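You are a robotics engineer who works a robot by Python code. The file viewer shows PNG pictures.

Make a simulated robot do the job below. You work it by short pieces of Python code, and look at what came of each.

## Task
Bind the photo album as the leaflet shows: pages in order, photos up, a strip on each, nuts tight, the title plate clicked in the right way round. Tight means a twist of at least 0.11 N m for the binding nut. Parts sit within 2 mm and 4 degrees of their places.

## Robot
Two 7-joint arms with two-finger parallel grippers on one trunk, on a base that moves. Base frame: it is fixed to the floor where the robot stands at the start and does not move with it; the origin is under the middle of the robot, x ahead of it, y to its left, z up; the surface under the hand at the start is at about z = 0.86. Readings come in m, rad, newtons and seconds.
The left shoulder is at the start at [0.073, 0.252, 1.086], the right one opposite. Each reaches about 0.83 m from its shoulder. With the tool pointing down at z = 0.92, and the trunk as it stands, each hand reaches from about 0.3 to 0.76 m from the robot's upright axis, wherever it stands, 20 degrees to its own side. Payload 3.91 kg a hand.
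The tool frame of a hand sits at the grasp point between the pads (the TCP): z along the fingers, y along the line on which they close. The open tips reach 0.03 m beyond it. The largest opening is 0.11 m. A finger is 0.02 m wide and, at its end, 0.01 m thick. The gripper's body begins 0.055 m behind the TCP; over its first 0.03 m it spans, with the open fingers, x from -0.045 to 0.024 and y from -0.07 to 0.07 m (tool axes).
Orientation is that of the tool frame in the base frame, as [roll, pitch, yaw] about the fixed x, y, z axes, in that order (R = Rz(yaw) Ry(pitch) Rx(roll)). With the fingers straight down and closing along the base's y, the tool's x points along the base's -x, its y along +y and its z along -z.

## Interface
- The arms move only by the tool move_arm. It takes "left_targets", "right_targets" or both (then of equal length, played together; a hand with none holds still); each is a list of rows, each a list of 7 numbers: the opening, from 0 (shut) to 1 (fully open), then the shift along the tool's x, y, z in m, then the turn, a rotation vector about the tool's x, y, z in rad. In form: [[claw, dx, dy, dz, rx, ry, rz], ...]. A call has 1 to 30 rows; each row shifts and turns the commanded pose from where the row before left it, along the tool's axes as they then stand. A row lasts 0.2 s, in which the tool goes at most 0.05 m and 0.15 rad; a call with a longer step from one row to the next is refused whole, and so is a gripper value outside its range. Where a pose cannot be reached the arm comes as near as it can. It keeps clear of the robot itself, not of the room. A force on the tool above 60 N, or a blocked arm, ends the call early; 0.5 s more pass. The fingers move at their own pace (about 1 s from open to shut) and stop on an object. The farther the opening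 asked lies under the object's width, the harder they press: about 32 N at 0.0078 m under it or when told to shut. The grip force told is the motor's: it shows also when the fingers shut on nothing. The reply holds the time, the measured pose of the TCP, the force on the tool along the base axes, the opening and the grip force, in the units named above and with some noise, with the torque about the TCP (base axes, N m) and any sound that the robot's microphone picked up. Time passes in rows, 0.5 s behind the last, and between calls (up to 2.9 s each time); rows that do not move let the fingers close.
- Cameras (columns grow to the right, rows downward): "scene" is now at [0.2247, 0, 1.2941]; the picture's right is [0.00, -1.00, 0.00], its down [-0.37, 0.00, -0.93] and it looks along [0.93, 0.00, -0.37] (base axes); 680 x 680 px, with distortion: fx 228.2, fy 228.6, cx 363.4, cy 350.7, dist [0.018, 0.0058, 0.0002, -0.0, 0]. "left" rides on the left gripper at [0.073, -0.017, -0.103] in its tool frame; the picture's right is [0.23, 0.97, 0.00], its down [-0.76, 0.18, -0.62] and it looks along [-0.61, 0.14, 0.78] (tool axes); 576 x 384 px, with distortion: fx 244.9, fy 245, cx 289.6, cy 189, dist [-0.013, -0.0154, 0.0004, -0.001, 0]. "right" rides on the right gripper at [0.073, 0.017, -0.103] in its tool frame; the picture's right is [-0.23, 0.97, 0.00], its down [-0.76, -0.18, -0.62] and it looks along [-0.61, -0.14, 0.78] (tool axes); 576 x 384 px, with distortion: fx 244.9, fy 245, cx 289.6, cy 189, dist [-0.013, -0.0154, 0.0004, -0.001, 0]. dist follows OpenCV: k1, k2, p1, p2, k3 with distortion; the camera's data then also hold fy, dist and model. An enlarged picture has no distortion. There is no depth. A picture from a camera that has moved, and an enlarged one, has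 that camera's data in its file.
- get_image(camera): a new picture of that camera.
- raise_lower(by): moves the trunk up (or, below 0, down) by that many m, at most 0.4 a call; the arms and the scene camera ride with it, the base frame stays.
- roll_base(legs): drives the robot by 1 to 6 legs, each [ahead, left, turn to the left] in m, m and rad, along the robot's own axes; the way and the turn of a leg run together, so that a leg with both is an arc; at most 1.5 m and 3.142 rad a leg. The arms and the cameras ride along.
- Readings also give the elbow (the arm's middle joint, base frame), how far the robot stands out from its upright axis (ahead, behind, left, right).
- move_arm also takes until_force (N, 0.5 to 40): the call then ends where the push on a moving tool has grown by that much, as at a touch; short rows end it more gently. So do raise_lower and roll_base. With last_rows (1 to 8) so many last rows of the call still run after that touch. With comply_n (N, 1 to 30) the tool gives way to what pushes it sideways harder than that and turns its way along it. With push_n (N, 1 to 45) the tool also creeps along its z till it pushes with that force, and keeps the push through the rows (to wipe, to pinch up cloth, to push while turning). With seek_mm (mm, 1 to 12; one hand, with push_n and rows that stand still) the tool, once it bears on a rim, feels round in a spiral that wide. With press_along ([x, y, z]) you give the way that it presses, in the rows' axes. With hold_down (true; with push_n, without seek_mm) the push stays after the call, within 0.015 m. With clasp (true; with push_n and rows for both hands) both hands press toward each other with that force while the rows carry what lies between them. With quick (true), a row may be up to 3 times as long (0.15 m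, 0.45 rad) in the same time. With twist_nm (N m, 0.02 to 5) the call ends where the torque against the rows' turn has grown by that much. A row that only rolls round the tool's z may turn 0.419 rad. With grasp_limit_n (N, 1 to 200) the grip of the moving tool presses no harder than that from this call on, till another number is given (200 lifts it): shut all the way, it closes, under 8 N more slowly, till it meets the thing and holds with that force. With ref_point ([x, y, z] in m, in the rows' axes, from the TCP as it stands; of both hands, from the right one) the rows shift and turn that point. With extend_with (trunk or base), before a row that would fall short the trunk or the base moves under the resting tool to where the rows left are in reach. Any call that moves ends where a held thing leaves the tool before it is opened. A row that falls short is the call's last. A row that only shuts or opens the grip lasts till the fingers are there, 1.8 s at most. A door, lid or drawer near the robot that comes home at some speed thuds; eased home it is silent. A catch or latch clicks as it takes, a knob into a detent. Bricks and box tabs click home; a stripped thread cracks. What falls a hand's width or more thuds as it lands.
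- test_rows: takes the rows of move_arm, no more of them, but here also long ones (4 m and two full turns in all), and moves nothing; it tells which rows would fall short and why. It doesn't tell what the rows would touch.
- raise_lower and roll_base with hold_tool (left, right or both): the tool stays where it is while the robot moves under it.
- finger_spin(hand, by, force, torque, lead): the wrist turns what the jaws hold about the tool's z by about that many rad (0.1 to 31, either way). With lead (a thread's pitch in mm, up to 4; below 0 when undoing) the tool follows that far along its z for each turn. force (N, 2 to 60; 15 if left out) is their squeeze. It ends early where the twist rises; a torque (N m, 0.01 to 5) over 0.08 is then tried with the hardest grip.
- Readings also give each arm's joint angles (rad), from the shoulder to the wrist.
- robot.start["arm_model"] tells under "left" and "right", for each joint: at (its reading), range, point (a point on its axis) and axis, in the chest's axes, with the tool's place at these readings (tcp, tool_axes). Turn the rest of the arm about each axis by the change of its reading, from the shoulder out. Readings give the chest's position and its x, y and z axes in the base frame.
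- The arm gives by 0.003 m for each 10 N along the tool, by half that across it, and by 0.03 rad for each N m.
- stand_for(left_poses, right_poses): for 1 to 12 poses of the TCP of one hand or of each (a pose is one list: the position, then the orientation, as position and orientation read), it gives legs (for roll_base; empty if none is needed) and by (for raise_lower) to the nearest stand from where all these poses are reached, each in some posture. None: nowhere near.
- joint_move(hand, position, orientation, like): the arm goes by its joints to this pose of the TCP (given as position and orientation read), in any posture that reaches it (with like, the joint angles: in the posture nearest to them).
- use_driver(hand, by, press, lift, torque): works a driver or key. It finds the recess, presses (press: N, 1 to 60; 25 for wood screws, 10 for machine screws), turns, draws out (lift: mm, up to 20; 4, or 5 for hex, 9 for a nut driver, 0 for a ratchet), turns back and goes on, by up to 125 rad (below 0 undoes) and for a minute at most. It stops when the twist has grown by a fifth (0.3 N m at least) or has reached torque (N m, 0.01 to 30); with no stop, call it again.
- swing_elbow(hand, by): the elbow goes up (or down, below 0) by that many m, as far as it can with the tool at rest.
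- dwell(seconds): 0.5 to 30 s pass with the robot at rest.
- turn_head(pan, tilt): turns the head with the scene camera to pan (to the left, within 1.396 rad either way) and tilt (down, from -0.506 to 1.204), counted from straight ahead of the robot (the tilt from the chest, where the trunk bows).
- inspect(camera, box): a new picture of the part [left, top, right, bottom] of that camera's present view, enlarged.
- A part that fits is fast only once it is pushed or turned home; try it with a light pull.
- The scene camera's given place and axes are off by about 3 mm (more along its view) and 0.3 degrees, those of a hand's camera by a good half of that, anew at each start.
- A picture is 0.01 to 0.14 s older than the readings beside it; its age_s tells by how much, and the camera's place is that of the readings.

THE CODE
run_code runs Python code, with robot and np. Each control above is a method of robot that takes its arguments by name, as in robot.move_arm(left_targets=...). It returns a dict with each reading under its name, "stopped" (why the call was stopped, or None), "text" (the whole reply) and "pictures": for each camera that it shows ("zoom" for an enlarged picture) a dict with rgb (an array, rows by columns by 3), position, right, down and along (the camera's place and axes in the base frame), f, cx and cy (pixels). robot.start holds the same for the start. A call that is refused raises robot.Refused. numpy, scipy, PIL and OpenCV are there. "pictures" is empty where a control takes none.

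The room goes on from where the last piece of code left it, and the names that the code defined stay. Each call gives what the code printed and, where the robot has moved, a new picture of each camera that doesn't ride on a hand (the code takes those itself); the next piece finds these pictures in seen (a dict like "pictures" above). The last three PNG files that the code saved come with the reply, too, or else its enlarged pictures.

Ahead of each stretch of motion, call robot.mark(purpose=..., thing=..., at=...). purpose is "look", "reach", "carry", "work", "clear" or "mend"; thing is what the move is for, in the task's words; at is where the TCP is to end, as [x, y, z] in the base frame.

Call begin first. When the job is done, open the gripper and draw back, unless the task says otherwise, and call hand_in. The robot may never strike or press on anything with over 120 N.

Request:
begin()

```text
The code runs in /workdir/runs/start0.
t: 0.0
left_position: [0.3229, 0.1717, 1.1877]
left_orientation: [-3.141, 0.0, -3.141]
left_wrist_force: [0.1, 0.0, -0.2]
left_torque: [0.0, -0.01, 0.0]
left_finger_gap: 0.1101
left_grasp_force: 0.1
left_joint angles: [2.669, 0.702, -1.211, 2.016, 2.328, -1.965, 1.557]
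left_elbow: [0.3009, 0.4442, 1.2374]
right_position: [0.4126, -0.1273, 1.1077]
right_orientation: [3.141, -0.002, 3.141]
right_wrist_force: [1.0, 0.1, -0.2]
right_torque: [0.02, -0.03, -0.03]
right_finger_gap: 0.1101
right_grasp_force: 0.2
right_joint angles: [2.304, 0.532, -1.127, 1.909, -1.199, 2.011, -1.642]
right_elbow: [0.3648, -0.3966, 1.1581]
trunk travel left (down, up): [-0.35, 0.164]
robot x, y, heading: [0.0001, 0.0005, 0.003]
stands out: [0.464, 0.306, 0.518, 0.47]
chest position: [0.0561, 0.0004, 1.0959]
chest axes: [[0.8595, 0.0, -0.5112], [0.0, 1.0, 0.0], [0.5112, 0.0, 0.8595]]
head pan, tilt: [0.0, 0.379]
at 0 s; pictures: scene
```

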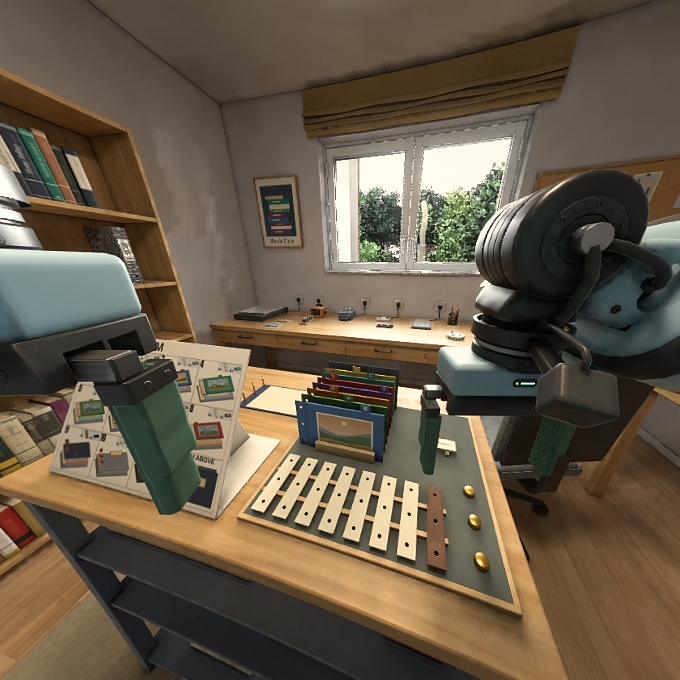

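```python
from PIL import Image
import json
def save(p,name):
    Image.fromarray(np.asarray(p['rgb']).astype(np.uint8)).save(name)
print(robot.start.keys())
print(robot.start['arm_model'])
r=robot.inspect(camera='scene',box=[40,330,290,530]); save(r['pictures']['zoom'],'a.png')
print({k:v for k,v in r['pictures']['zoom'].items() if k!='rgb'}, r['pictures']['zoom']['rgb'].shape)
r=robot.inspect(camera='scene',box=[230,340,530,620]); save(r['pictures']['zoom'],'b.png')
```

```text
dict_keys(['stopped', 'text', 't', 'left_position', 'left_orientation', 'left_wrist_force', 'left_torque', 'left_finger_gap', 'left_grasp_force', 'left_joint angles', 'left_elbow', 'right_position', 'right_orientation', 'right_wrist_force', 'right_torque', 'right_finger_gap', 'right_grasp_force', 'right_joint angles', 'right_elbow', 'trunk travel left (down, up)', 'robot x, y, heading', 'stands out', 'chest position', 'chest axes', 'head pan, tilt', 'pictures', 'arm_model'])
{'left': {'at': [2.66931, 0.70092, -1.21056, 2.0162, 2.32827, -1.96472, 1.55683], 'range': [[-1.15192, 2.96706], [-0.40143, 2.56563], [-2.56563, 2.56563], [0.03491, 2.51327], [-2.86234, 2.86234], [-2.00713, 2.00713], [-3.00197, 3.00197]], 'point': [[0.02, 0.182, 0.0], [0.02, 0.252, 0.0], [0.0547, 0.3164, 0.0679], [0.1345, 0.4452, 0.2474], [0.1252, 0.3627, 0.308], [0.0865, 0.1698, 0.3783], [0.1147, 0.1698, 0.331]], 'axis': [[0.0, -1.0, 0.0], [-0.8905, 0.0, 0.455], [-0.3477, -0.645, -0.6805], [0.9368, -0.2694, -0.2233], [0.1852, 0.9232, -0.3366], [-0.8593, -0.014, -0.5112], [-0.5113, 0.0002, 0.8594]], 'slides': [False, False, False, False, False, False, False], 'tcp': [0.1837, 0.1698, 0.215], 'tool_axes': [[-0.8594, 0.0, -0.5113], [0.0001, 1.0, -0.0001], [0.5113, -0.0002, -0.8594]]}, 'right': {'at': [2.30453, 0.53302, -1.12836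, 1.90939, -1.19991, 2.00992, -1.64305], 'range': [[-1.15192, 2.96706], [-0.40143, 2.56563], [-2.56563, 2.56563], [0.03491, 2.51327], [-2.86234, 2.86234], [-2.00713, 2.00713], [-3.00197, 3.00197]], 'point': [[0.02, -0.182, 0.0], [0.02, -0.252, 0.0], [0.0839, -0.3027, 0.0576], [0.2345, -0.3977, 0.2107], [0.2373, -0.3156, 0.2724], [0.2036, -0.127, 0.3557], [0.2317, -0.127, 0.3084]], 'axis': [[0.0, -1.0, 0.0], [0.6697, 0.0, -0.7426], [0.6396, -0.5081, 0.5768], [-0.7668, -0.3688, 0.5254], [-0.1613, 0.9029, 0.3984], [-0.857, 0.072, -0.5102], [0.5115, -0.0004, -0.8593]], 'slides': [False, False, False, False, False, False, False], 'tcp': [0.3008, -0.1271, 0.1924], 'tool_axes': [[-0.8593, -0.0001, -0.5115], [0.0001, 1.0, -0.0004], [0.5115, -0.0004, -0.8593]]}}
{'position': array([0.2247, 0.    , 1.2941]), 'right': array([ 0., -1.,  0.]), 'down': array([-0.3702,  0.    , -0.929 ]), 'along': array([ 0.929 ,  0.    , -0.3702]), 'f': 660.0, 'cx': 889.0, 'cy': 115.0, 'age_s': 0.027} (680, 680, 3)
at 0 s; pictures: a.png, b.png
```

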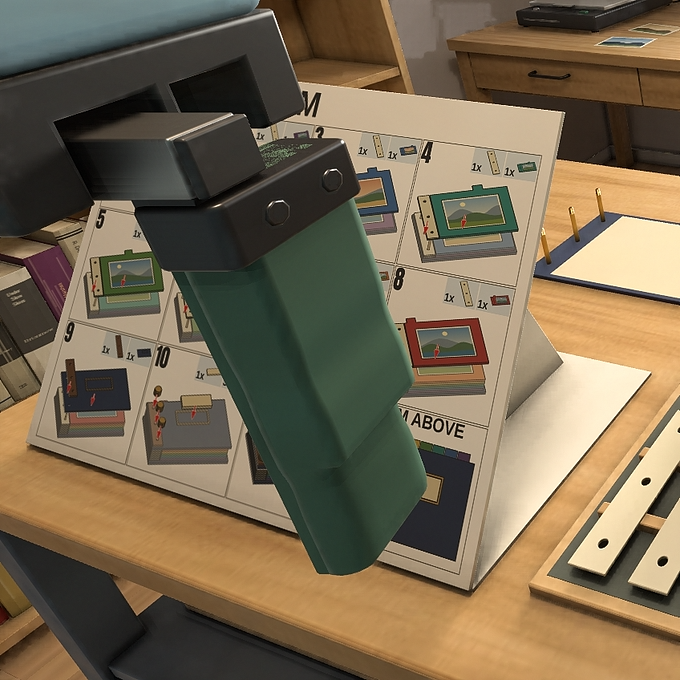

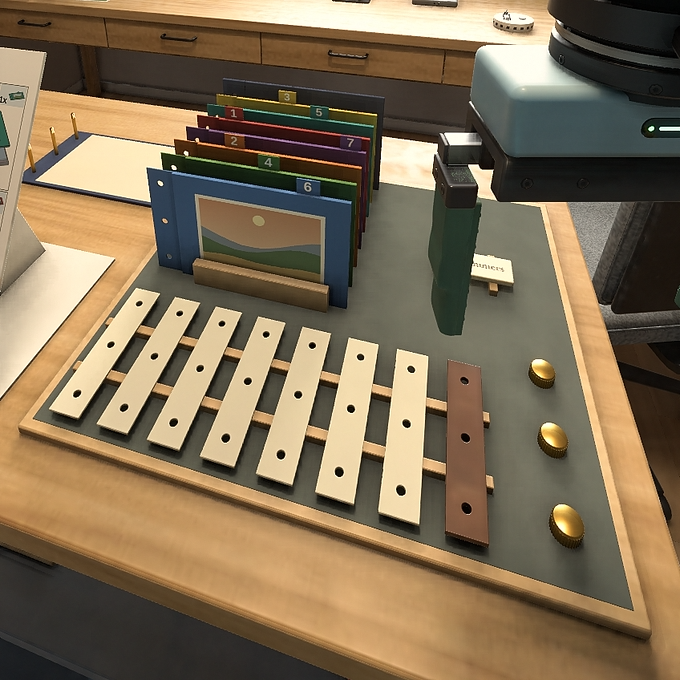

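```python
for c in ['left','right']:
    r=robot.get_image(camera=c); p=r['pictures'][c]; save(p,c+'.png')
    print({k:v for k,v in p.items() if k!='rgb'})
```

```text
{'position': array([0.2505, 0.1524, 1.2901]), 'right': array([-0.2252,  0.9744,  0.001 ]), 'down': array([0.7614, 0.1754, 0.6241]), 'along': array([ 0.6079,  0.1413, -0.7813]), 'f': 244.9, 'cx': 289.6, 'cy': 189.0, 'fy': 245.0, 'dist': array([-0.013 , -0.0154,  0.0004, -0.001 ,  0.    ]), 'model': 'radial', 'age_s': 0.03}
{'position': array([ 0.3401, -0.1097,  1.2116]), 'right': array([2.269e-01, 9.739e-01, 2.000e-04]), 'down': array([ 0.7621, -0.1777,  0.6226]), 'along': array([ 0.6063, -0.1412, -0.7826]), 'f': 244.9, 'cx': 289.6, 'cy': 189.0, 'fy': 245.0, 'dist': array([-0.013 , -0.0154,  0.0004, -0.001 ,  0.    ]), 'model': 'radial', 'age_s': 0.025}
at 0 s; pictures: left.png, right.png
```

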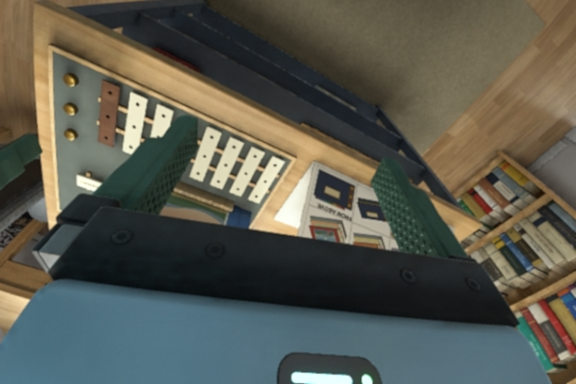

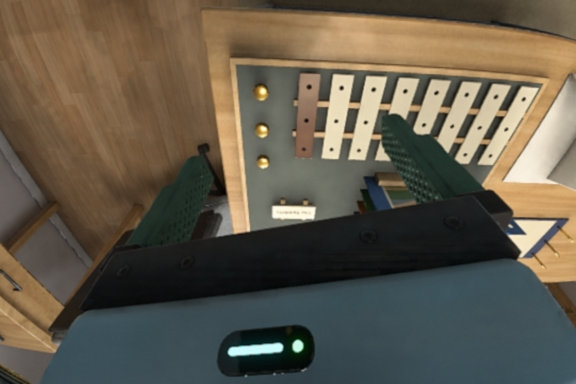

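```python
import cv2
def zoom(box,name,cam='scene'):
    r=robot.inspect(camera=cam,box=[int(b) for b in box]); p=r['pictures']['zoom']; save(p,name); return p
def ray(p,u,v):
    if 'dist' in p and p.get('dist') is not None:
        K=np.array([[p['f'],0,p['cx']],[0,p.get('fy',p['f']),p['cy']],[0,0,1.]])
        q=cv2.undistortPoints(np.array([[[u,v]]],float),K,np.array(p['dist'],float))[0,0]
    else:
        q=[(u-p['cx'])/p['f'],(v-p['cy'])/p.get('fy',p['f'])]
    d=np.array(p['along'])+q[0]*np.array(p['right'])+q[1]*np.array(p['down'])
    return np.array(p['position'],float),d/np.linalg.norm(d)
def onz(p,u,v,z):
    o,d=ray(p,u,v); return o+d*(z-o[2])/d[2]
def proj(p,X):
    X=np.array(X,float)-np.array(p['position'])
    q=np.array([X@np.array(p['right']),X@np.array(p['down']),X@np.array(p['along'])])
    if 'dist' in p and p.get('dist') is not None:
        K=np.array([[p['f'],0,p['cx']],[0,p.get('fy',p['f']),p['cy']],[0,0,1.]])
        return cv2.projectPoints(q.reshape(1,1,3),np.zeros(3),np.zeros(3),K,np.array(p['dist'],float))[0].ravel()
    return np.array([p['cx']+p['f']*q[0]/q[2],p['cy']+p.get('fy',p['f'])*q[1]/q[2]])
def tri(*obs):
    A=np.zeros((3,3));b=np.zeros(3);R=[]
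    for p,u,v in obs:
        o,d=ray(p,u,v);M=np.eye(3)-np.outer(d,d);A+=M;b+=M@o;R.append((o,M))
    X=np.linalg.solve(A,b)
    return X,[float(np.linalg.norm(M@(X-o))) for o,M in R]
np.set_printoptions(precision=4,suppress=True,linewidth=160)
z_rack0=zoom([290,355,410,475],'a.png')
z_base0=zoom([225,355,325,455],'b.png')
z_leaf0=zoom([150,335,260,445],'c.png')
```

```text
at 0 s; pictures: a.png, b.png, c.png
```

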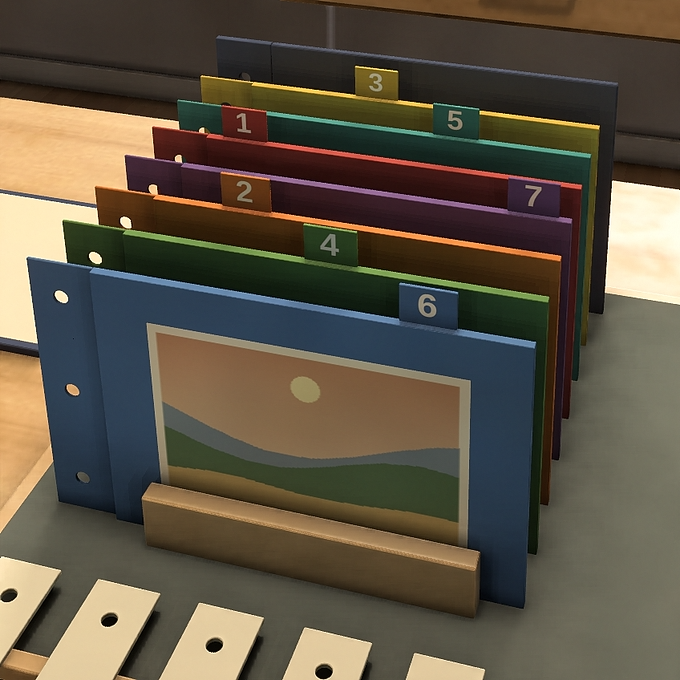

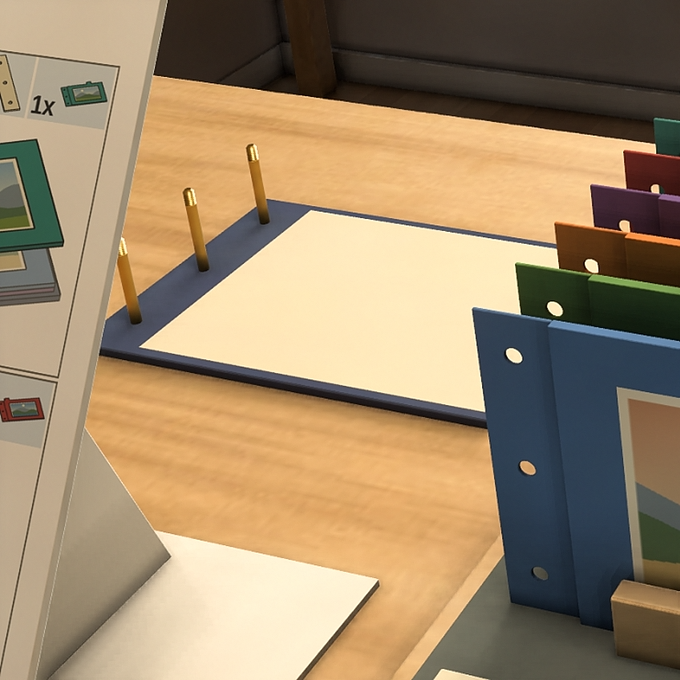

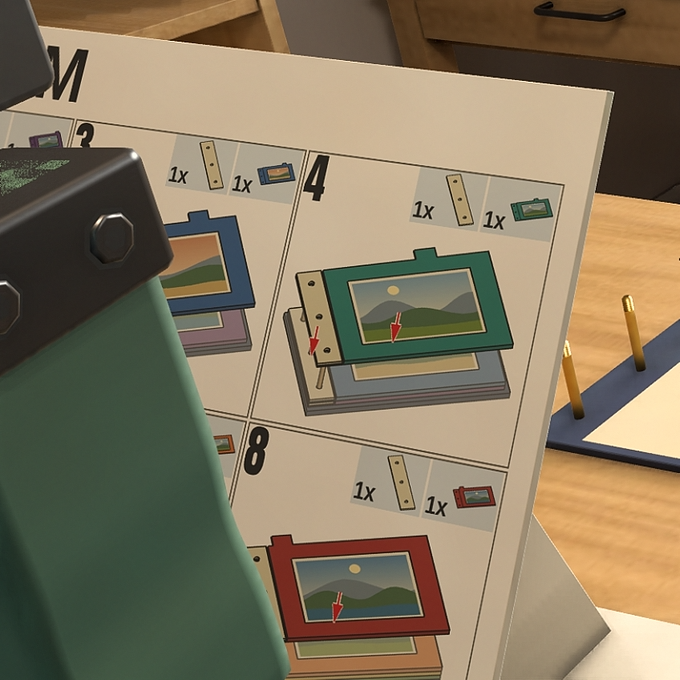

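```python
S0=robot.start['pictures']['scene']
print({k:v for k,v in S0.items() if k!='rgb'})
R0=robot.get_image(camera='right')['pictures']['right']
L0=robot.get_image(camera='left')['pictures']['left']
zr=zoom([220,50,400,230],'a.png','right')
zs=zoom([410,430,530,620],'b.png')
print({k:v for k,v in zr.items() if k!='rgb'},zr['rgb'].shape)
print({k:v for k,v in zs.items() if k!='rgb'},zs['rgb'].shape)
for n,(u,v) in dict(trayFL=(238,517),trayFR=(521,617),trayBR=(470,420),tableFL=(-10,478),tableF2=(480,678),leafL=(50,472),leafR=(216,521),leafB=(281,440),tableBR=(478,410)).items():
    print(n,onz(S0,u,v,0.86))
```

```text
{'position': array([0.2247, 0.    , 1.2941]), 'right': array([ 0., -1.,  0.]), 'down': array([-0.3702,  0.    , -0.929 ]), 'along': array([ 0.929 ,  0.    , -0.3702]), 'f': 228.2, 'cx': 363.4, 'cy': 350.7, 'fy': 228.6, 'dist': array([ 0.018 ,  0.0058,  0.0002, -0.    ,  0.    ]), 'model': 'radial', 'age_s': 0.027}
{'position': array([ 0.3401, -0.1097,  1.2116]), 'right': array([0.2269, 0.9739, 0.0002]), 'down': array([ 0.7621, -0.1777,  0.6226]), 'along': array([ 0.6063, -0.1412, -0.7826]), 'f': 516.6, 'cx': 243.7, 'cy': 297.0, 'age_s': 0.025} (384, 576, 3)
{'position': array([0.2247, 0.    , 1.2941]), 'right': array([ 0., -1.,  0.]), 'down': array([-0.3702,  0.    , -0.929 ]), 'along': array([ 0.929 ,  0.    , -0.3702]), 'f': 853.9, 'cx': -51.8, 'cy': -292.1, 'age_s': 0.027} (680, 680, 3)
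trayFL [0.5038 0.2266 0.86  ]
trayFR [ 0.3846 -0.204   0.86  ]
trayBR [ 0.7706 -0.31    0.86  ]
tableFL [0.6033 0.7738 0.86  ]
tableF2 [ 0.3397 -0.1287  0.86  ]
leafL [0.6105 0.6745 0.86  ]
leafR [0.498 0.262 0.86 ]
leafB [0.691  0.2132 0.86  ]
tableBR [ 0.8183 -0.3554  0.86  ]
at 0 s; pictures: a.png, b.png
```

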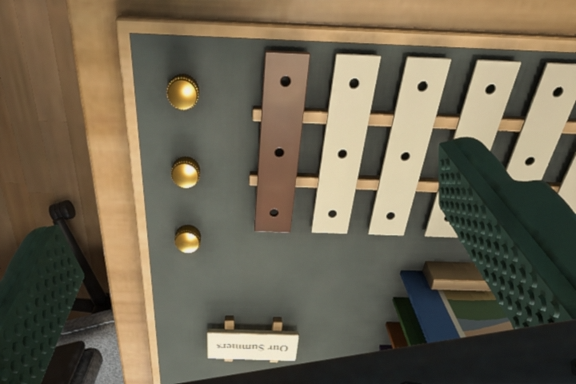

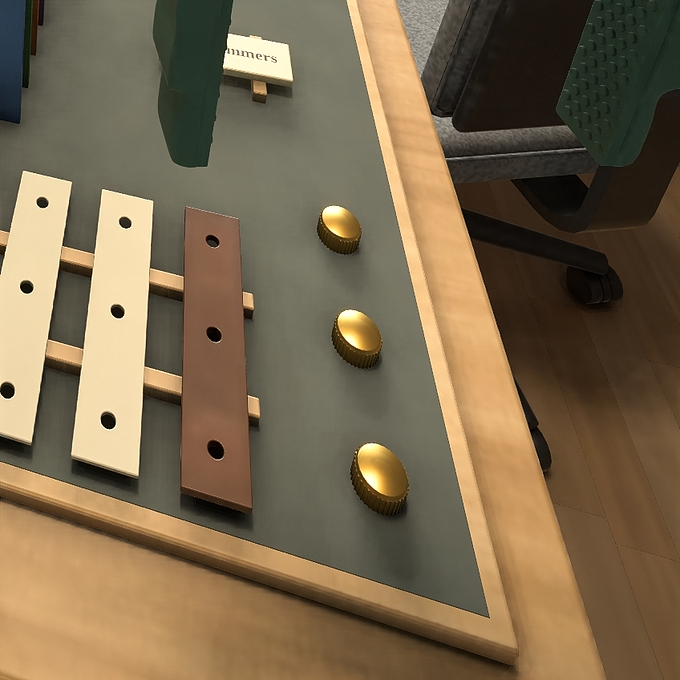

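```python
print('brown holes')
for a,b in [((215,449),(285.5,81)),((213.5,334),(279,152.5)),((212,240.5),(273.5,213))]:
    print(tri((zs,*a),(zr,*b)))
print('strip7 holes')
for a,b in [((108,420),(354,83.5)),((117.5,311),(342,154)),((125,222),(332,214))]:
    print(tri((zs,*a),(zr,*b)))
print('nuts')
for a,b in [((380,471),(182,90)),((357,333),(185,171)),((340,223),(187,238))]:
    print(tri((zs,*a),(zr,*b)))
print('tray corner',tri((zs,517,653),(zr,118,19)))
zr2=zoom([470,190,576,280],'a.png','right')
zr3=zoom([340,150,440,230],'b.png','right')
zl=zoom([280,150,420,260],'c.png','left')
```

```text
brown holes
(array([ 0.4334, -0.1065,  0.8914]), [0.0007840874470135898, 0.0007840874470135127])
(array([ 0.4756, -0.1182,  0.8935]), [0.0003830073798966931, 0.00038300737989672263])
(array([ 0.5174, -0.1297,  0.8957]), [0.00018337427773966222, 0.0001833742777396952])
strip7 holes
(array([ 0.4457, -0.0663,  0.8871]), [0.0005168991638396775, 0.0005168991638396973])
(array([ 0.4882, -0.0782,  0.8891]), [4.6585698141556964e-05, 4.658569814173775e-05])
(array([ 0.5304, -0.0899,  0.891 ]), [0.00044918409608685233, 0.0004491840960868925])
nuts
(array([ 0.4232, -0.167 ,  0.8967]), [0.000629672243685114, 0.0006296722436853618])
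(array([ 0.4712, -0.1791,  0.9009]), [0.00016690089891163514, 0.00016690089891166702])
(array([ 0.5157, -0.1899,  0.9095]), [0.0006968943495926019, 0.0006968943495926763])
tray corner (array([ 0.3804, -0.1957,  0.8792]), [0.002529679983485688, 0.002529679983485754])
at 0 s; pictures: a.png, b.png, c.png
```

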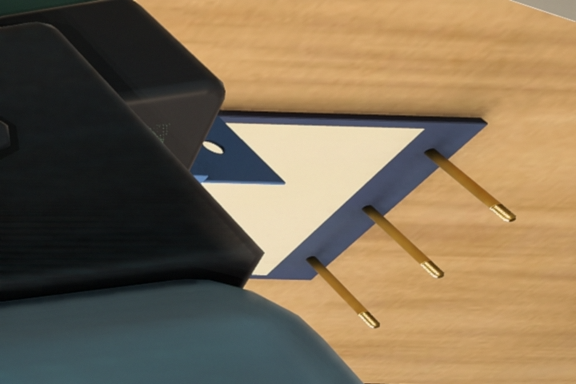

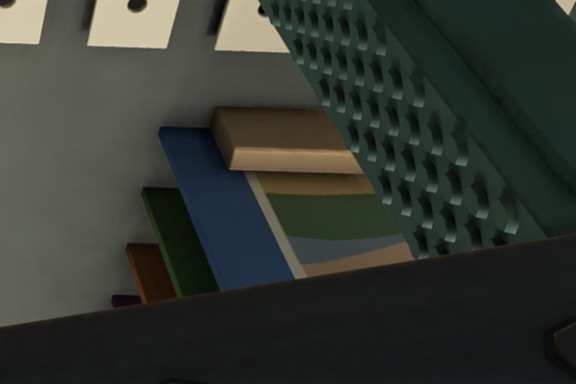

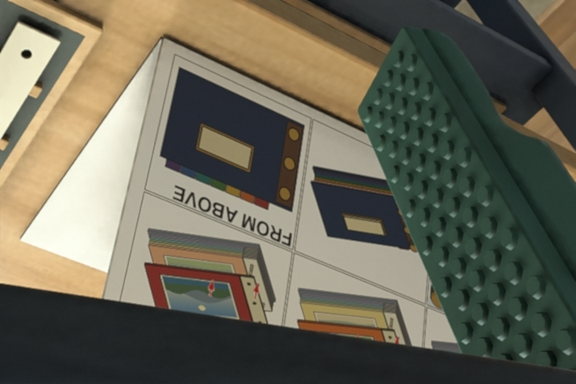

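```python
print('posts base')
for a,b in [((136,321),(430,152)),((203,268),(368,209)),((264,221),(311,260))]:
    print(tri((z_base0,*a),(zr2,*b)))
print('posts top')
for a,b in [((122,239),(514,219)),((190,189),(441,276)),((252,145),(378,326))]:
    print(tri((z_base0,*a),(zr2,*b)))
print('cover far left',tri((z_base0,268,200),(zr2,311,279)))
print('paper corner',tri((z_base0,139,347),(zr2,425,129)),tri((z_base0,311,211),(zr2,266,274)))
print('blue top left',tri((z_base0,472,308),(zr2,286,183)))
print('blue top hole',tri((z_base0,514,355),(zr2,213,147)))
print('blue bottom right',tri((z_rack0,524,607),(zr3,166,128)))
print('green bottom right',tri((z_rack0,537,553),(zr3,147,188)))
print('rack block top right',tri((z_rack0,476,560),(zr3,233,147)))
print('rack block bot right',tri((z_rack0,474,617),(zr3,219,108)))
```

```text
posts base
(array([0.8573, 0.3862, 0.8583]), [0.0027121946077426013, 0.002712194607742628])
(array([0.9034, 0.3743, 0.8583]), [0.002872259044548209, 0.0028722590445482725])
(array([0.95  , 0.3623, 0.8579]), [0.002974873723882689, 0.0029748737238829205])
posts top
(array([0.8487, 0.379 , 0.9088]), [0.00289648286359635, 0.002896482863596378])
(array([0.8982, 0.3701, 0.9066]), [0.0032250673094372114, 0.00322506730943722])
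(array([0.9426, 0.3578, 0.907 ]), [0.003514973858722778, 0.0035149738587226947])
cover far left (array([0.9672, 0.3667, 0.8604]), [0.0032423111608294794, 0.003242311160829423])
paper corner (array([0.8353, 0.3741, 0.8591]), [0.002630587359555353, 0.0026305873595550734]) (array([0.9578, 0.3399, 0.859 ]), [0.0032632541553885143, 0.003263254155388379])
blue top left (array([0.6681, 0.1573, 0.993 ]), [0.0025406336941393047, 0.0025406336941390644])
blue top hole (array([0.6639, 0.1436, 0.9773]), [0.002501126703649265, 0.0025011267036493447])
blue bottom right (array([ 0.5964, -0.0419,  0.8854]), [0.0007422401716535678, 0.0007422401716536862])
green bottom right (array([ 0.6228, -0.0493,  0.8849]), [0.0012030104485983675, 0.0012030104485983267])
rack block top right (array([ 0.5963, -0.0239,  0.9058]), [0.003238037572151361, 0.003238037572151177])
rack block bot right (array([ 0.5957, -0.0228,  0.8809]), [0.0008853395819816318, 0.0008853395819813961])
at 0 s; pictures: none, as the robot has not moved
```

```python
th=np.radians(15.5);U=np.array([np.cos(th),-np.sin(th),0]);V=np.array([np.sin(th),np.cos(th),0])
def uv(X): return np.array([X@U,X@V,X[2]])
for q in [(153,76),(400,108),(655,140)]: print('far edge',uv(onz(z_base0,*q,0.855)))
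for q in [(345,83),(670,120)]: print('baseboard',uv(onz(z_base0,*q,0.0)))
print('leg',uv(onz(z_base0,320,95,0)))
for n,q in dict(chair1=(540,513),chair2=(527,560),rightleg=(592,492),shelf=(0,575),shelf2=(45,545),tleg=(145,668)).items(): print(n,uv(onz(S0,*q,0)))
for n,q in dict(deskL=(209,325),deskR=(470,345)).items(): print(n,uv(onz(S0,*q,0.75)))
for n,q in dict(c1=(203,150),c2=(220,192),leg=(50,207),leg2=(15,285)).items(): print(n,uv(onz(R0,*q,0.0)))
a=zoom([440,330,680,570],'a.png')
b=zoom([190,260,490,460],'b.png')
```

```text
far edge [0.9637 0.7984 0.855 ]
far edge [0.9662 0.6172 0.855 ]
far edge [0.9698 0.4461 0.855 ]
baseboard [2.4902 1.8632 0.    ]
baseboard [2.5141 1.2049 0.    ]
leg [2.4332 1.877  0.    ]
chair1 [ 1.3022 -0.6391  0.    ]
chair2 [ 1.0453 -0.4912  0.    ]
rightleg [ 1.5321 -0.9816  0.    ]
shelf [0.4227 1.7392 0.    ]
shelf2 [0.5272 1.7255 0.    ]
tleg [0.3815 0.867  0.    ]
deskL [1.7588 1.907  0.75  ]
deskR [ 1.8286 -0.2496  0.75  ]
c1 [ 1.0604 -0.4722  0.    ]
c2 [ 1.3628 -0.4176  0.    ]
leg [ 1.5463 -1.62    0.    ]
leg2 [ 2.6554 -2.6607  0.    ]
at 0 s; pictures: a.png, b.png
```

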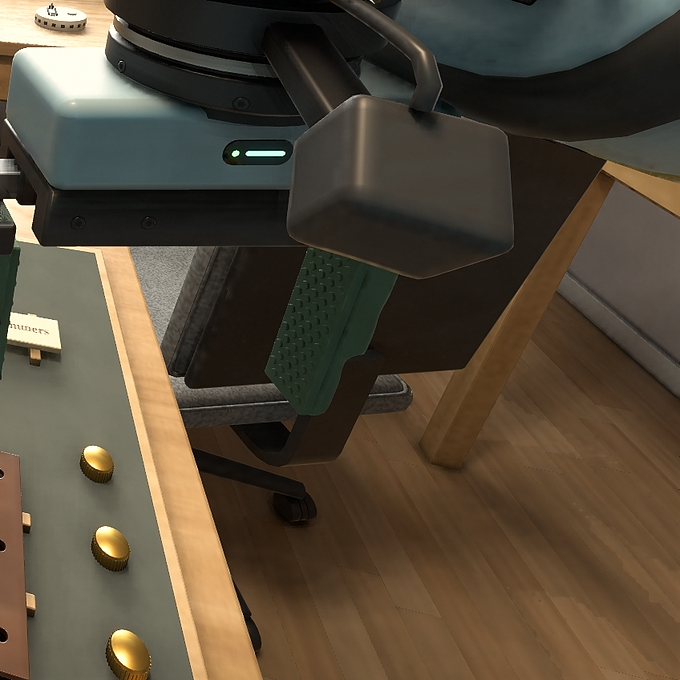

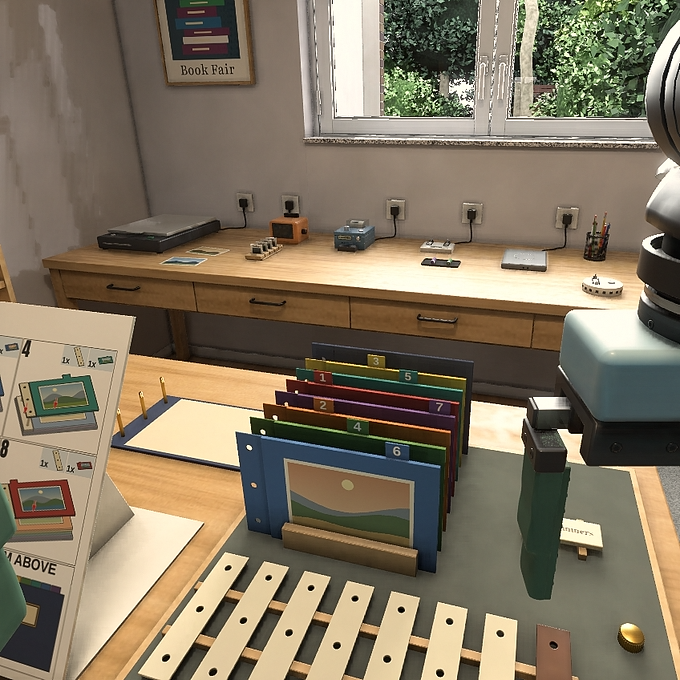

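```python
def onplane(p,u,v,n,c):
    o,d=ray(p,u,v); n=np.array(n,float); return o+d*(c-o@n)/(d@n)
for n,q in dict(tcorner=(479,231),shelfA=(501,151),shelfB=(440,215),leg=(380,108),legR=(205,8),tcornerR=(35,0)).items(): print(n,uv(onz(L0,*q,0.855 if 'tc' in n else 0)))
print('leaflet top right',uv(onplane(z_leaf0,612,92,V,0.385)), 'support foot',uv(onz(z_base0,170,557,0.857)))
g=zoom([410,320,620,480],'a.png')
h=zoom([295,398,325,428],'b.png')
pz=zoom([238,372,272,406],'c.png')
print(h['f'],pz['f'])
```

```text
tcorner [0.3897 0.8969 0.855 ]
shelfA [0.2254 1.704  0.    ]
shelfB [0.7888 1.8097 0.    ]
leg [0.3866 0.8678 0.    ]
legR [ 0.4064 -0.0845  0.    ]
tcornerR [ 0.37  -0.123  0.855]
leaflet top right [0.5603 0.385  1.1294] support foot [0.5993 0.4776 0.857 ]
3646.0 3646.0
at 0 s; pictures: a.png, b.png, c.png
```

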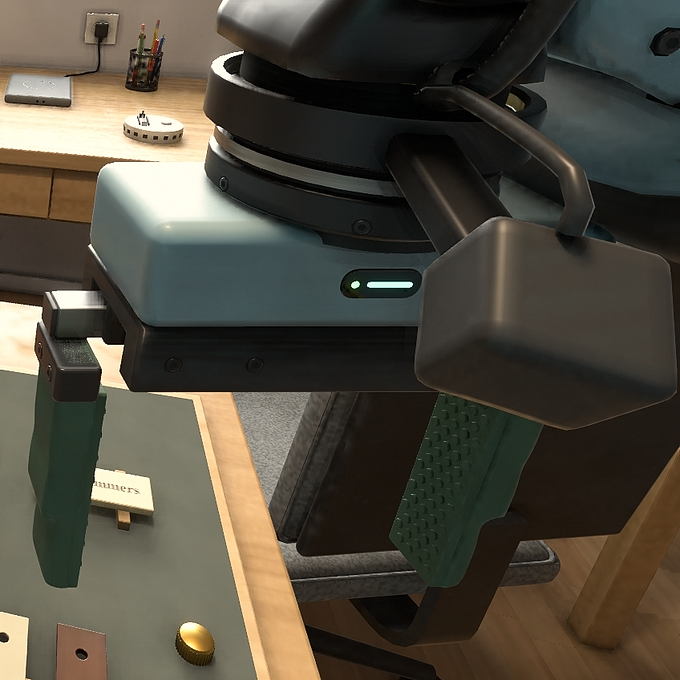

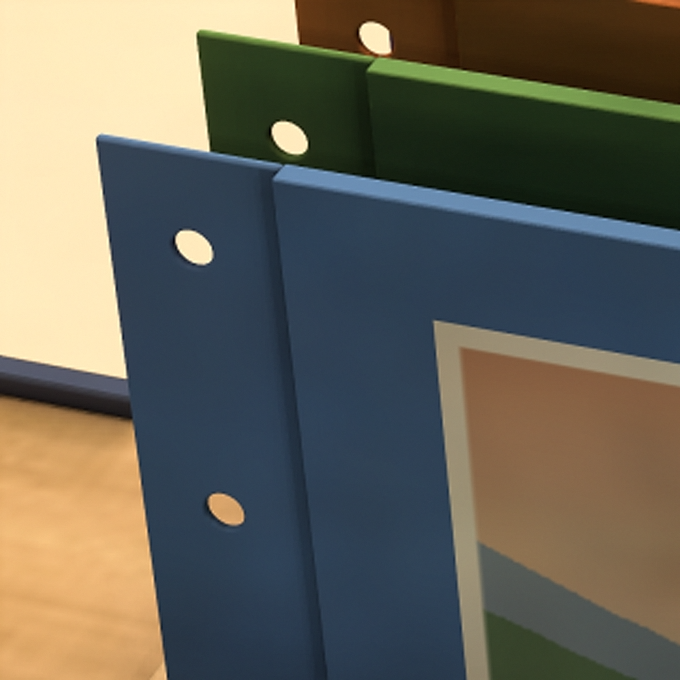

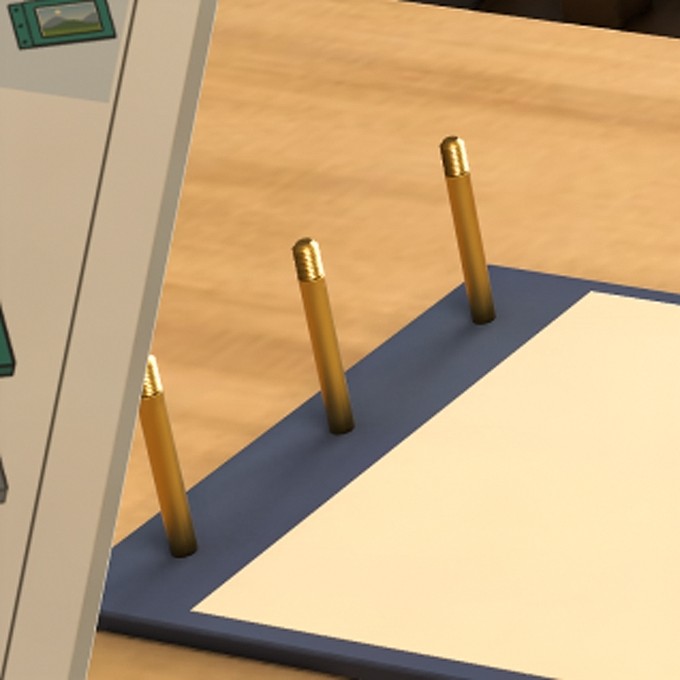

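```python
from scipy.spatial.transform import Rotation as Rot
T=np.array([0.4126,-0.1273,1.1077])
for q in [(128,391),(120,378),(300,392)]: print('housing low',onz(g,*q,T[2]+0.055)-T)
for q in [(143,325),(145,232),(58,400),(98,398),(52,586),(78,586),(57,336),(56,310)]:
    print(q,'x=-0.024',onplane(g,*q,[1,0,0],T[0]-0.024)-T,'x=-0.01',onplane(g,*q,[1,0,0],T[0]-0.01)-T)
def W(u,v,z): return U*u+V*v+np.array([0,0,z])
def frame(zdir,ydir):
    z=np.array(zdir,float);z/=np.linalg.norm(z);y=np.array(ydir,float);y-=z*(y@z);y/=np.linalg.norm(y)
    return np.column_stack([np.cross(y,z),y,z])
def pose(P,R): return [float(x) for x in P]+[float(x) for x in Rot.from_matrix(R).as_euler('xyz')]
Z=np.array([0,0,1.])
print(robot.stand_for(right_poses=[pose(W(0.816,0.6,0.93),frame(-Z,V)),pose(W(0.5,0.02,0.9),frame(-Z,V)),pose(W(0.67,0.2,0.99),frame(-Z,U))]))
print(robot.stand_for(left_poses=[pose(W(0.816,0.6,0.93),frame(-Z,V)),pose(W(0.5,0.02,0.9),frame(-Z,V)),pose(W(0.67,0.2,0.99),frame(-Z,U))]))
```

```text
housing low [-0.016   0.0502  0.055 ]
housing low [-0.0103  0.0504  0.055 ]
housing low [-0.0164  0.0036  0.055 ]
(143, 325) x=-0.024 [-0.024   0.0528  0.0811] x=-0.01 [-0.01    0.0464  0.0721]
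(145, 232) x=-0.024 [-0.024   0.056   0.1069] x=-0.01 [-0.01    0.0499  0.1001]
(58, 400) x=-0.024 [-0.024   0.0716  0.0583] x=-0.01 [-0.01    0.0669  0.0473]
(98, 398) x=-0.024 [-0.024   0.0613  0.0589] x=-0.01 [-0.01    0.0556  0.048 ]
(52, 586) x=-0.024 [-0.024   0.0666 -0.0082] x=-0.01 [-0.01    0.0614 -0.0248]
(78, 586) x=-0.024 [-0.024   0.0589 -0.0082] x=-0.01 [-0.01    0.0531 -0.0248]
(57, 336) x=-0.024 [-0.024   0.0739  0.0779] x=-0.01 [-0.01    0.0694  0.0686]
(56, 310) x=-0.024 [-0.024   0.0749  0.0854] x=-0.01 [-0.01    0.0705  0.0768]
{'stopped': None, 'text': 'legs: [[0.225, 0.525, 0.0], [0.0, 0.0, 0.524]]\nby: 0.0', 'legs': [[0.225, 0.525, 0.0], [0.0, 0.0, 0.524]], 'by': 0.0, 'pictures': {}}
{'stopped': None, 'text': 'legs: [[0.15, 0.225, 0.0], [0.0, 0.0, -1.047]]\nby: 0.0', 'legs': [[0.15, 0.225, 0.0], [0.0, 0.0, -1.047]], 'by': 0.0, 'pictures': {}}
at 0 s; pictures: scene
```

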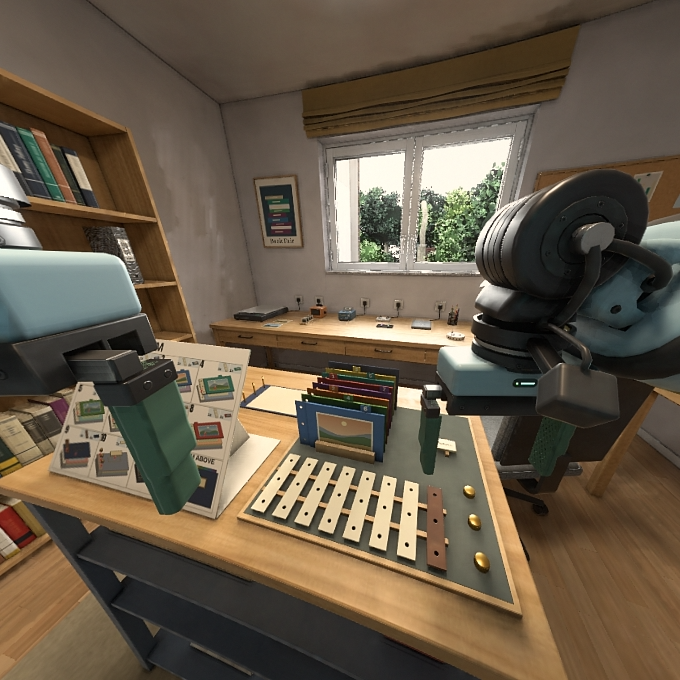

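```python
def mark(p,t,at): robot.mark(purpose=p,thing=t,at=[float(x) for x in at])
mark('look','the way round the table to the album',robot.start['left_position'])
r=robot.turn_head(pan=1.15,tilt=0.8)
print(r['text'])
```

```text
t: 1.7
left_position: [0.3229, 0.1717, 1.1877]
left_orientation: [-3.141, 0.0, -3.141]
left_wrist_force: [1.0, 0.6, -0.1]
left_torque: [-0.01, 0.04, -0.01]
left_finger_gap: 0.1101
left_grasp_force: 0.1
left_joint angles: [2.669, 0.702, -1.211, 2.016, 2.328, -1.965, 1.557]
left_elbow: [0.3009, 0.4442, 1.2374]
right_position: [0.4126, -0.1273, 1.1077]
right_orientation: [3.141, -0.002, 3.141]
right_wrist_force: [0.2, -0.1, 0.5]
right_torque: [0.0, 0.0, 0.0]
right_finger_gap: 0.1101
right_grasp_force: 0.1
right_joint angles: [2.304, 0.532, -1.127, 1.909, -1.199, 2.011, -1.642]
right_elbow: [0.3648, -0.3966, 1.1581]
trunk travel left (down, up): [-0.35, 0.164]
robot x, y, heading: [0.0001, 0.0005, 0.003]
stands out: [0.464, 0.306, 0.518, 0.47]
chest position: [0.0561, 0.0004, 1.0959]
chest axes: [[0.8595, 0.0, -0.5112], [0.0, 1.0, 0.0], [0.5112, 0.0, 0.8595]]
head pan, tilt: [1.093, 0.777]
cut short: leg 1
at 2 s; pictures: scene
```

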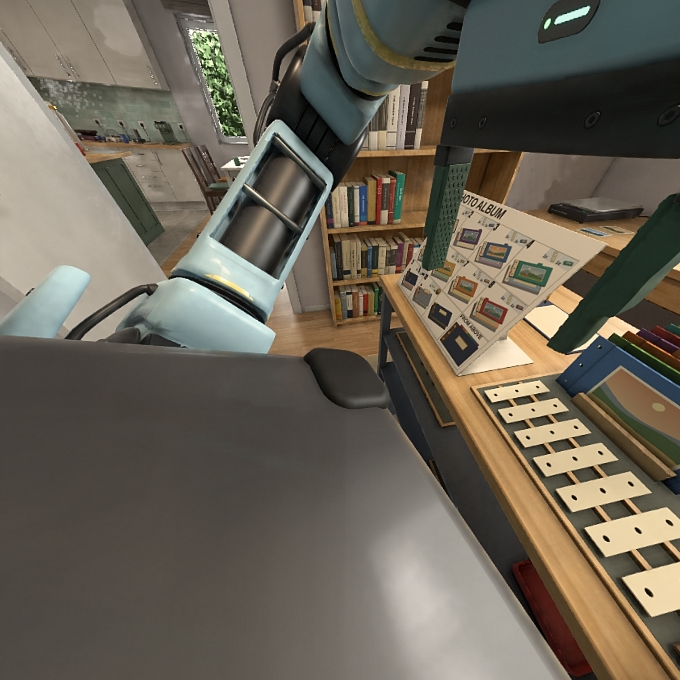

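```python
S1=seen['scene']; print({k:v for k,v in S1.items() if k!='rgb'})
lf=zoom([395,180,610,385],'a.png')
fl=zoom([0,50,340,390],'b.png')
for n,q in dict(shelfFL=(335,326),shelfFR=(380,320),wall=(300,313),jamb=(292,315),tleg=(381,372)).items(): print(n,uv(onz(S1,*q,0)))
print(uv(onz(S1,380,276,0.855)))
# rectified leaflet
def rectify(p,O,A,B,w,h,res):
    a,b=np.meshgrid(np.arange(int(w/res))*res,np.arange(int(h/res))*res)
    X=O+a[...,None]*A+b[...,None]*B-np.array(p['position'])
    x=X@np.array(p['right']);y=X@np.array(p['down']);z=X@np.array(p['along'])
    return cv2.remap(np.asarray(p['rgb']).astype(np.uint8),(p['cx']+p['f']*x/z).astype(np.float32),(p['cy']+p.get('fy',p['f'])*y/z).astype(np.float32),cv2.INTER_CUBIC)
B=W(0.41,0,0.857)-W(0.56,0,1.13);Lh=np.linalg.norm(B);B/=Lh
Image.fromarray(rectify(lf,W(0.56,0.83,1.13)-B*0.02,-V,B,0.47,Lh+0.04,0.0004)).save('c.png')
```

```text
{'position': array([0.1695, 0.0725, 1.2589]), 'right': array([ 0.8874, -0.4609,  0.    ]), 'down': array([-0.3231, -0.6221, -0.7132]), 'along': array([ 0.3287,  0.6329, -0.701 ]), 'f': 228.2, 'cx': 363.4, 'cy': 350.7, 'fy': 228.6, 'dist': array([ 0.018 ,  0.0058,  0.0002, -0.    ,  0.    ]), 'model': 'radial', 'age_s': 0.019}
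shelfFL [0.2279 1.7243 0.    ]
shelfFR [0.6395 1.7266 0.    ]
wall [-0.0713  1.9877  0.    ]
jamb [-0.1446  1.9703  0.    ]
tleg [0.4877 1.1287 0.    ]
[0.3733 0.8968 0.855 ]
at 2 s; pictures: a.png, b.png, c.png
```

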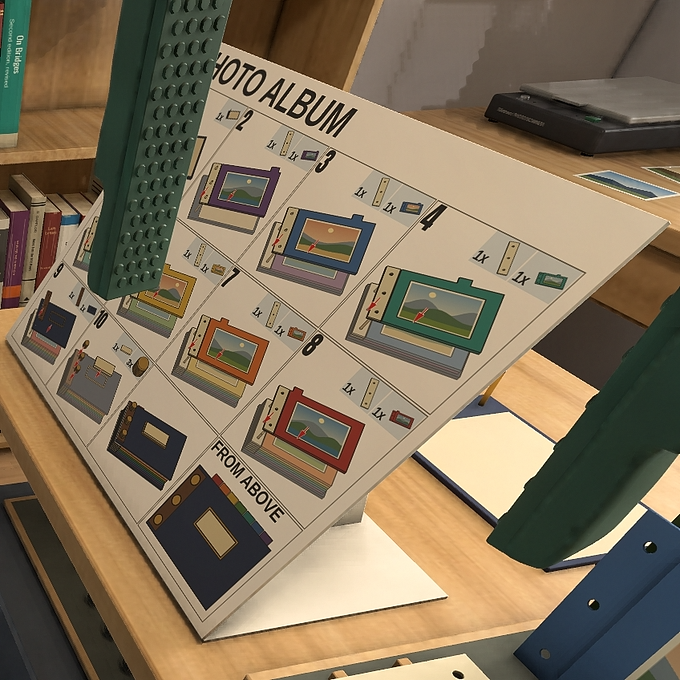

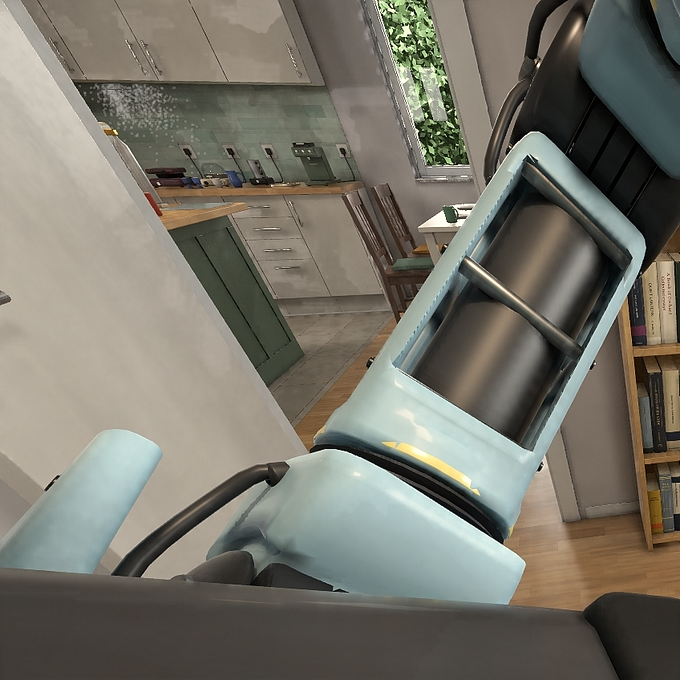

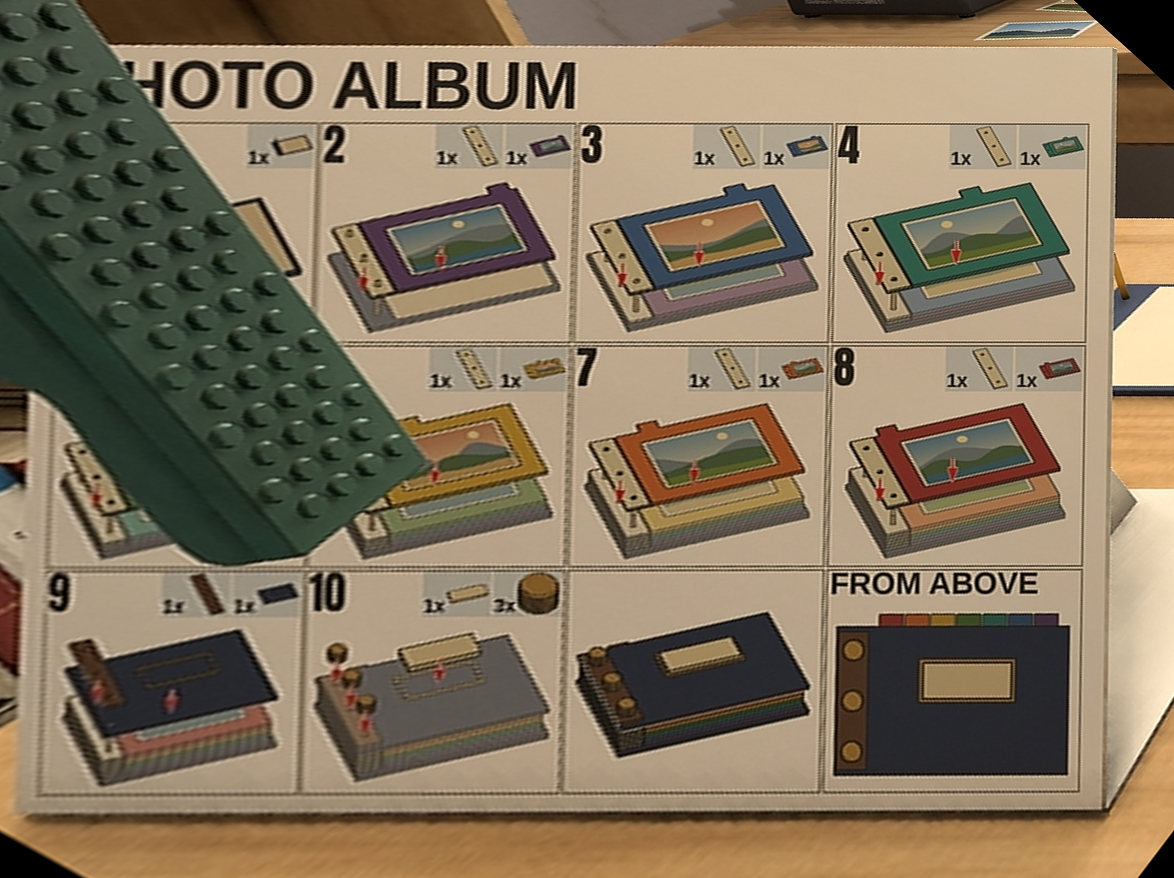

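```python
for q in [(30,15),(160,220),(305,450)]:
    print('hinge edge',uv(onplane(fl,*q,V,1.97)))
o,d=ray(fl,8,298);print(uv(o),uv(d))
for z in (1.0,1.05,1.1):print(uv(onz(fl,8,298,z)))
print(uv(onplane(fl,8,298,U,-0.9)))
dz=zoom([0,60,200,345],'a.png')
print('desk scanner',tri((lf,485,116),(b,97,248)))
print(uv(tri((lf,485,116),(b,97,248))[0]))
```

```text
hinge edge [-0.9381  1.97    1.4365]
hinge edge [-0.9389  1.97    1.0936]
hinge edge [-0.9429  1.97    0.444 ]
[0.144  0.1152 1.2589] [-0.6364  0.76   -0.1319]
[-1.1048  1.6066  1.    ]
[-0.8636  1.3186  1.05  ]
[-0.6225  1.0305  1.1   ]
[-0.9     1.362   1.0425]
desk scanner (array([2.1518, 1.111 , 0.8123]), [0.0020444839107716236, 0.0020444839107716297])
[1.7767 1.6457 0.8123]
at 2 s; pictures: a.png
```

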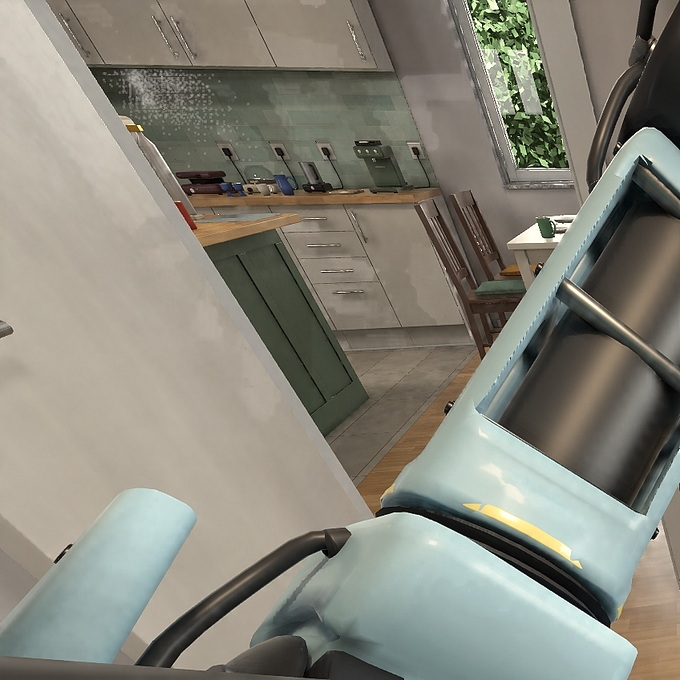

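```python
for u in (150,200,250,290,350,420): print(u,onz(L0,u,0,0.0),onz(L0,u,0,0.3))
t=zoom([150,0,420,60],'a.png','left')
def rows_to(P0,R0_,P1,R1_,claw):
    d=R0_.T@(np.array(P1)-P0); rv=Rot.from_matrix(R0_.T@R1_).as_rotvec()
    return [[claw,*map(float,d),*map(float,rv)]]
Rr=Rot.from_euler('xyz',r['right_orientation']).as_matrix();Pr=np.array(r['right_position'])
for P in ([0.8,-0.25,0.92],[0.9,-0.25,0.92],[0.15,-0.1,0.7]):
    print(robot.test_rows(right_targets=rows_to(Pr,Rr,P,Rr,1.0))['text'])
```

```text
150 [ 0.3878 -0.4209  0.    ] [ 0.3558 -0.2876  0.3   ]
200 [ 0.3448 -0.2117  0.    ] [ 0.3229 -0.127   0.3   ]
250 [ 0.2995 -0.0054  0.    ] [0.2881 0.0313 0.3   ]
290 [0.2619 0.1587 0.    ] [0.2593 0.1572 0.3   ]
350 [0.2033 0.4049 0.    ] [0.2142 0.3462 0.3   ]
420 [0.1296 0.6948 0.    ] [0.1577 0.5686 0.3   ]
right hand would fall short: row 1 (row 1: the arm is stretched; short by 0.104 m and 0.0 rad; no clear posture reaches the last pose from here; it does with the base 0.2 m ahead and 0.0 to the left; with extend_with the robot looks for a place from which the rows are in reach)
right hand would fall short: row 1 (row 1: the arm is stretched; short by 0.215 m and 0.0 rad; no clear posture reaches the last pose from here; it does with the base 0.3 m ahead and 0.0 to the left; with extend_with the robot looks for a place from which the rows are in reach)
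right hand would fall short: row 1 (row 1: joint 4 at its end (1 is at the shoulder); short by 0.25 m and 0.0 rad; another posture of the arm reaches the last pose; with extend_with the robot looks for a place from which the rows are in reach)
at 2 s; pictures: scene, a.png
```

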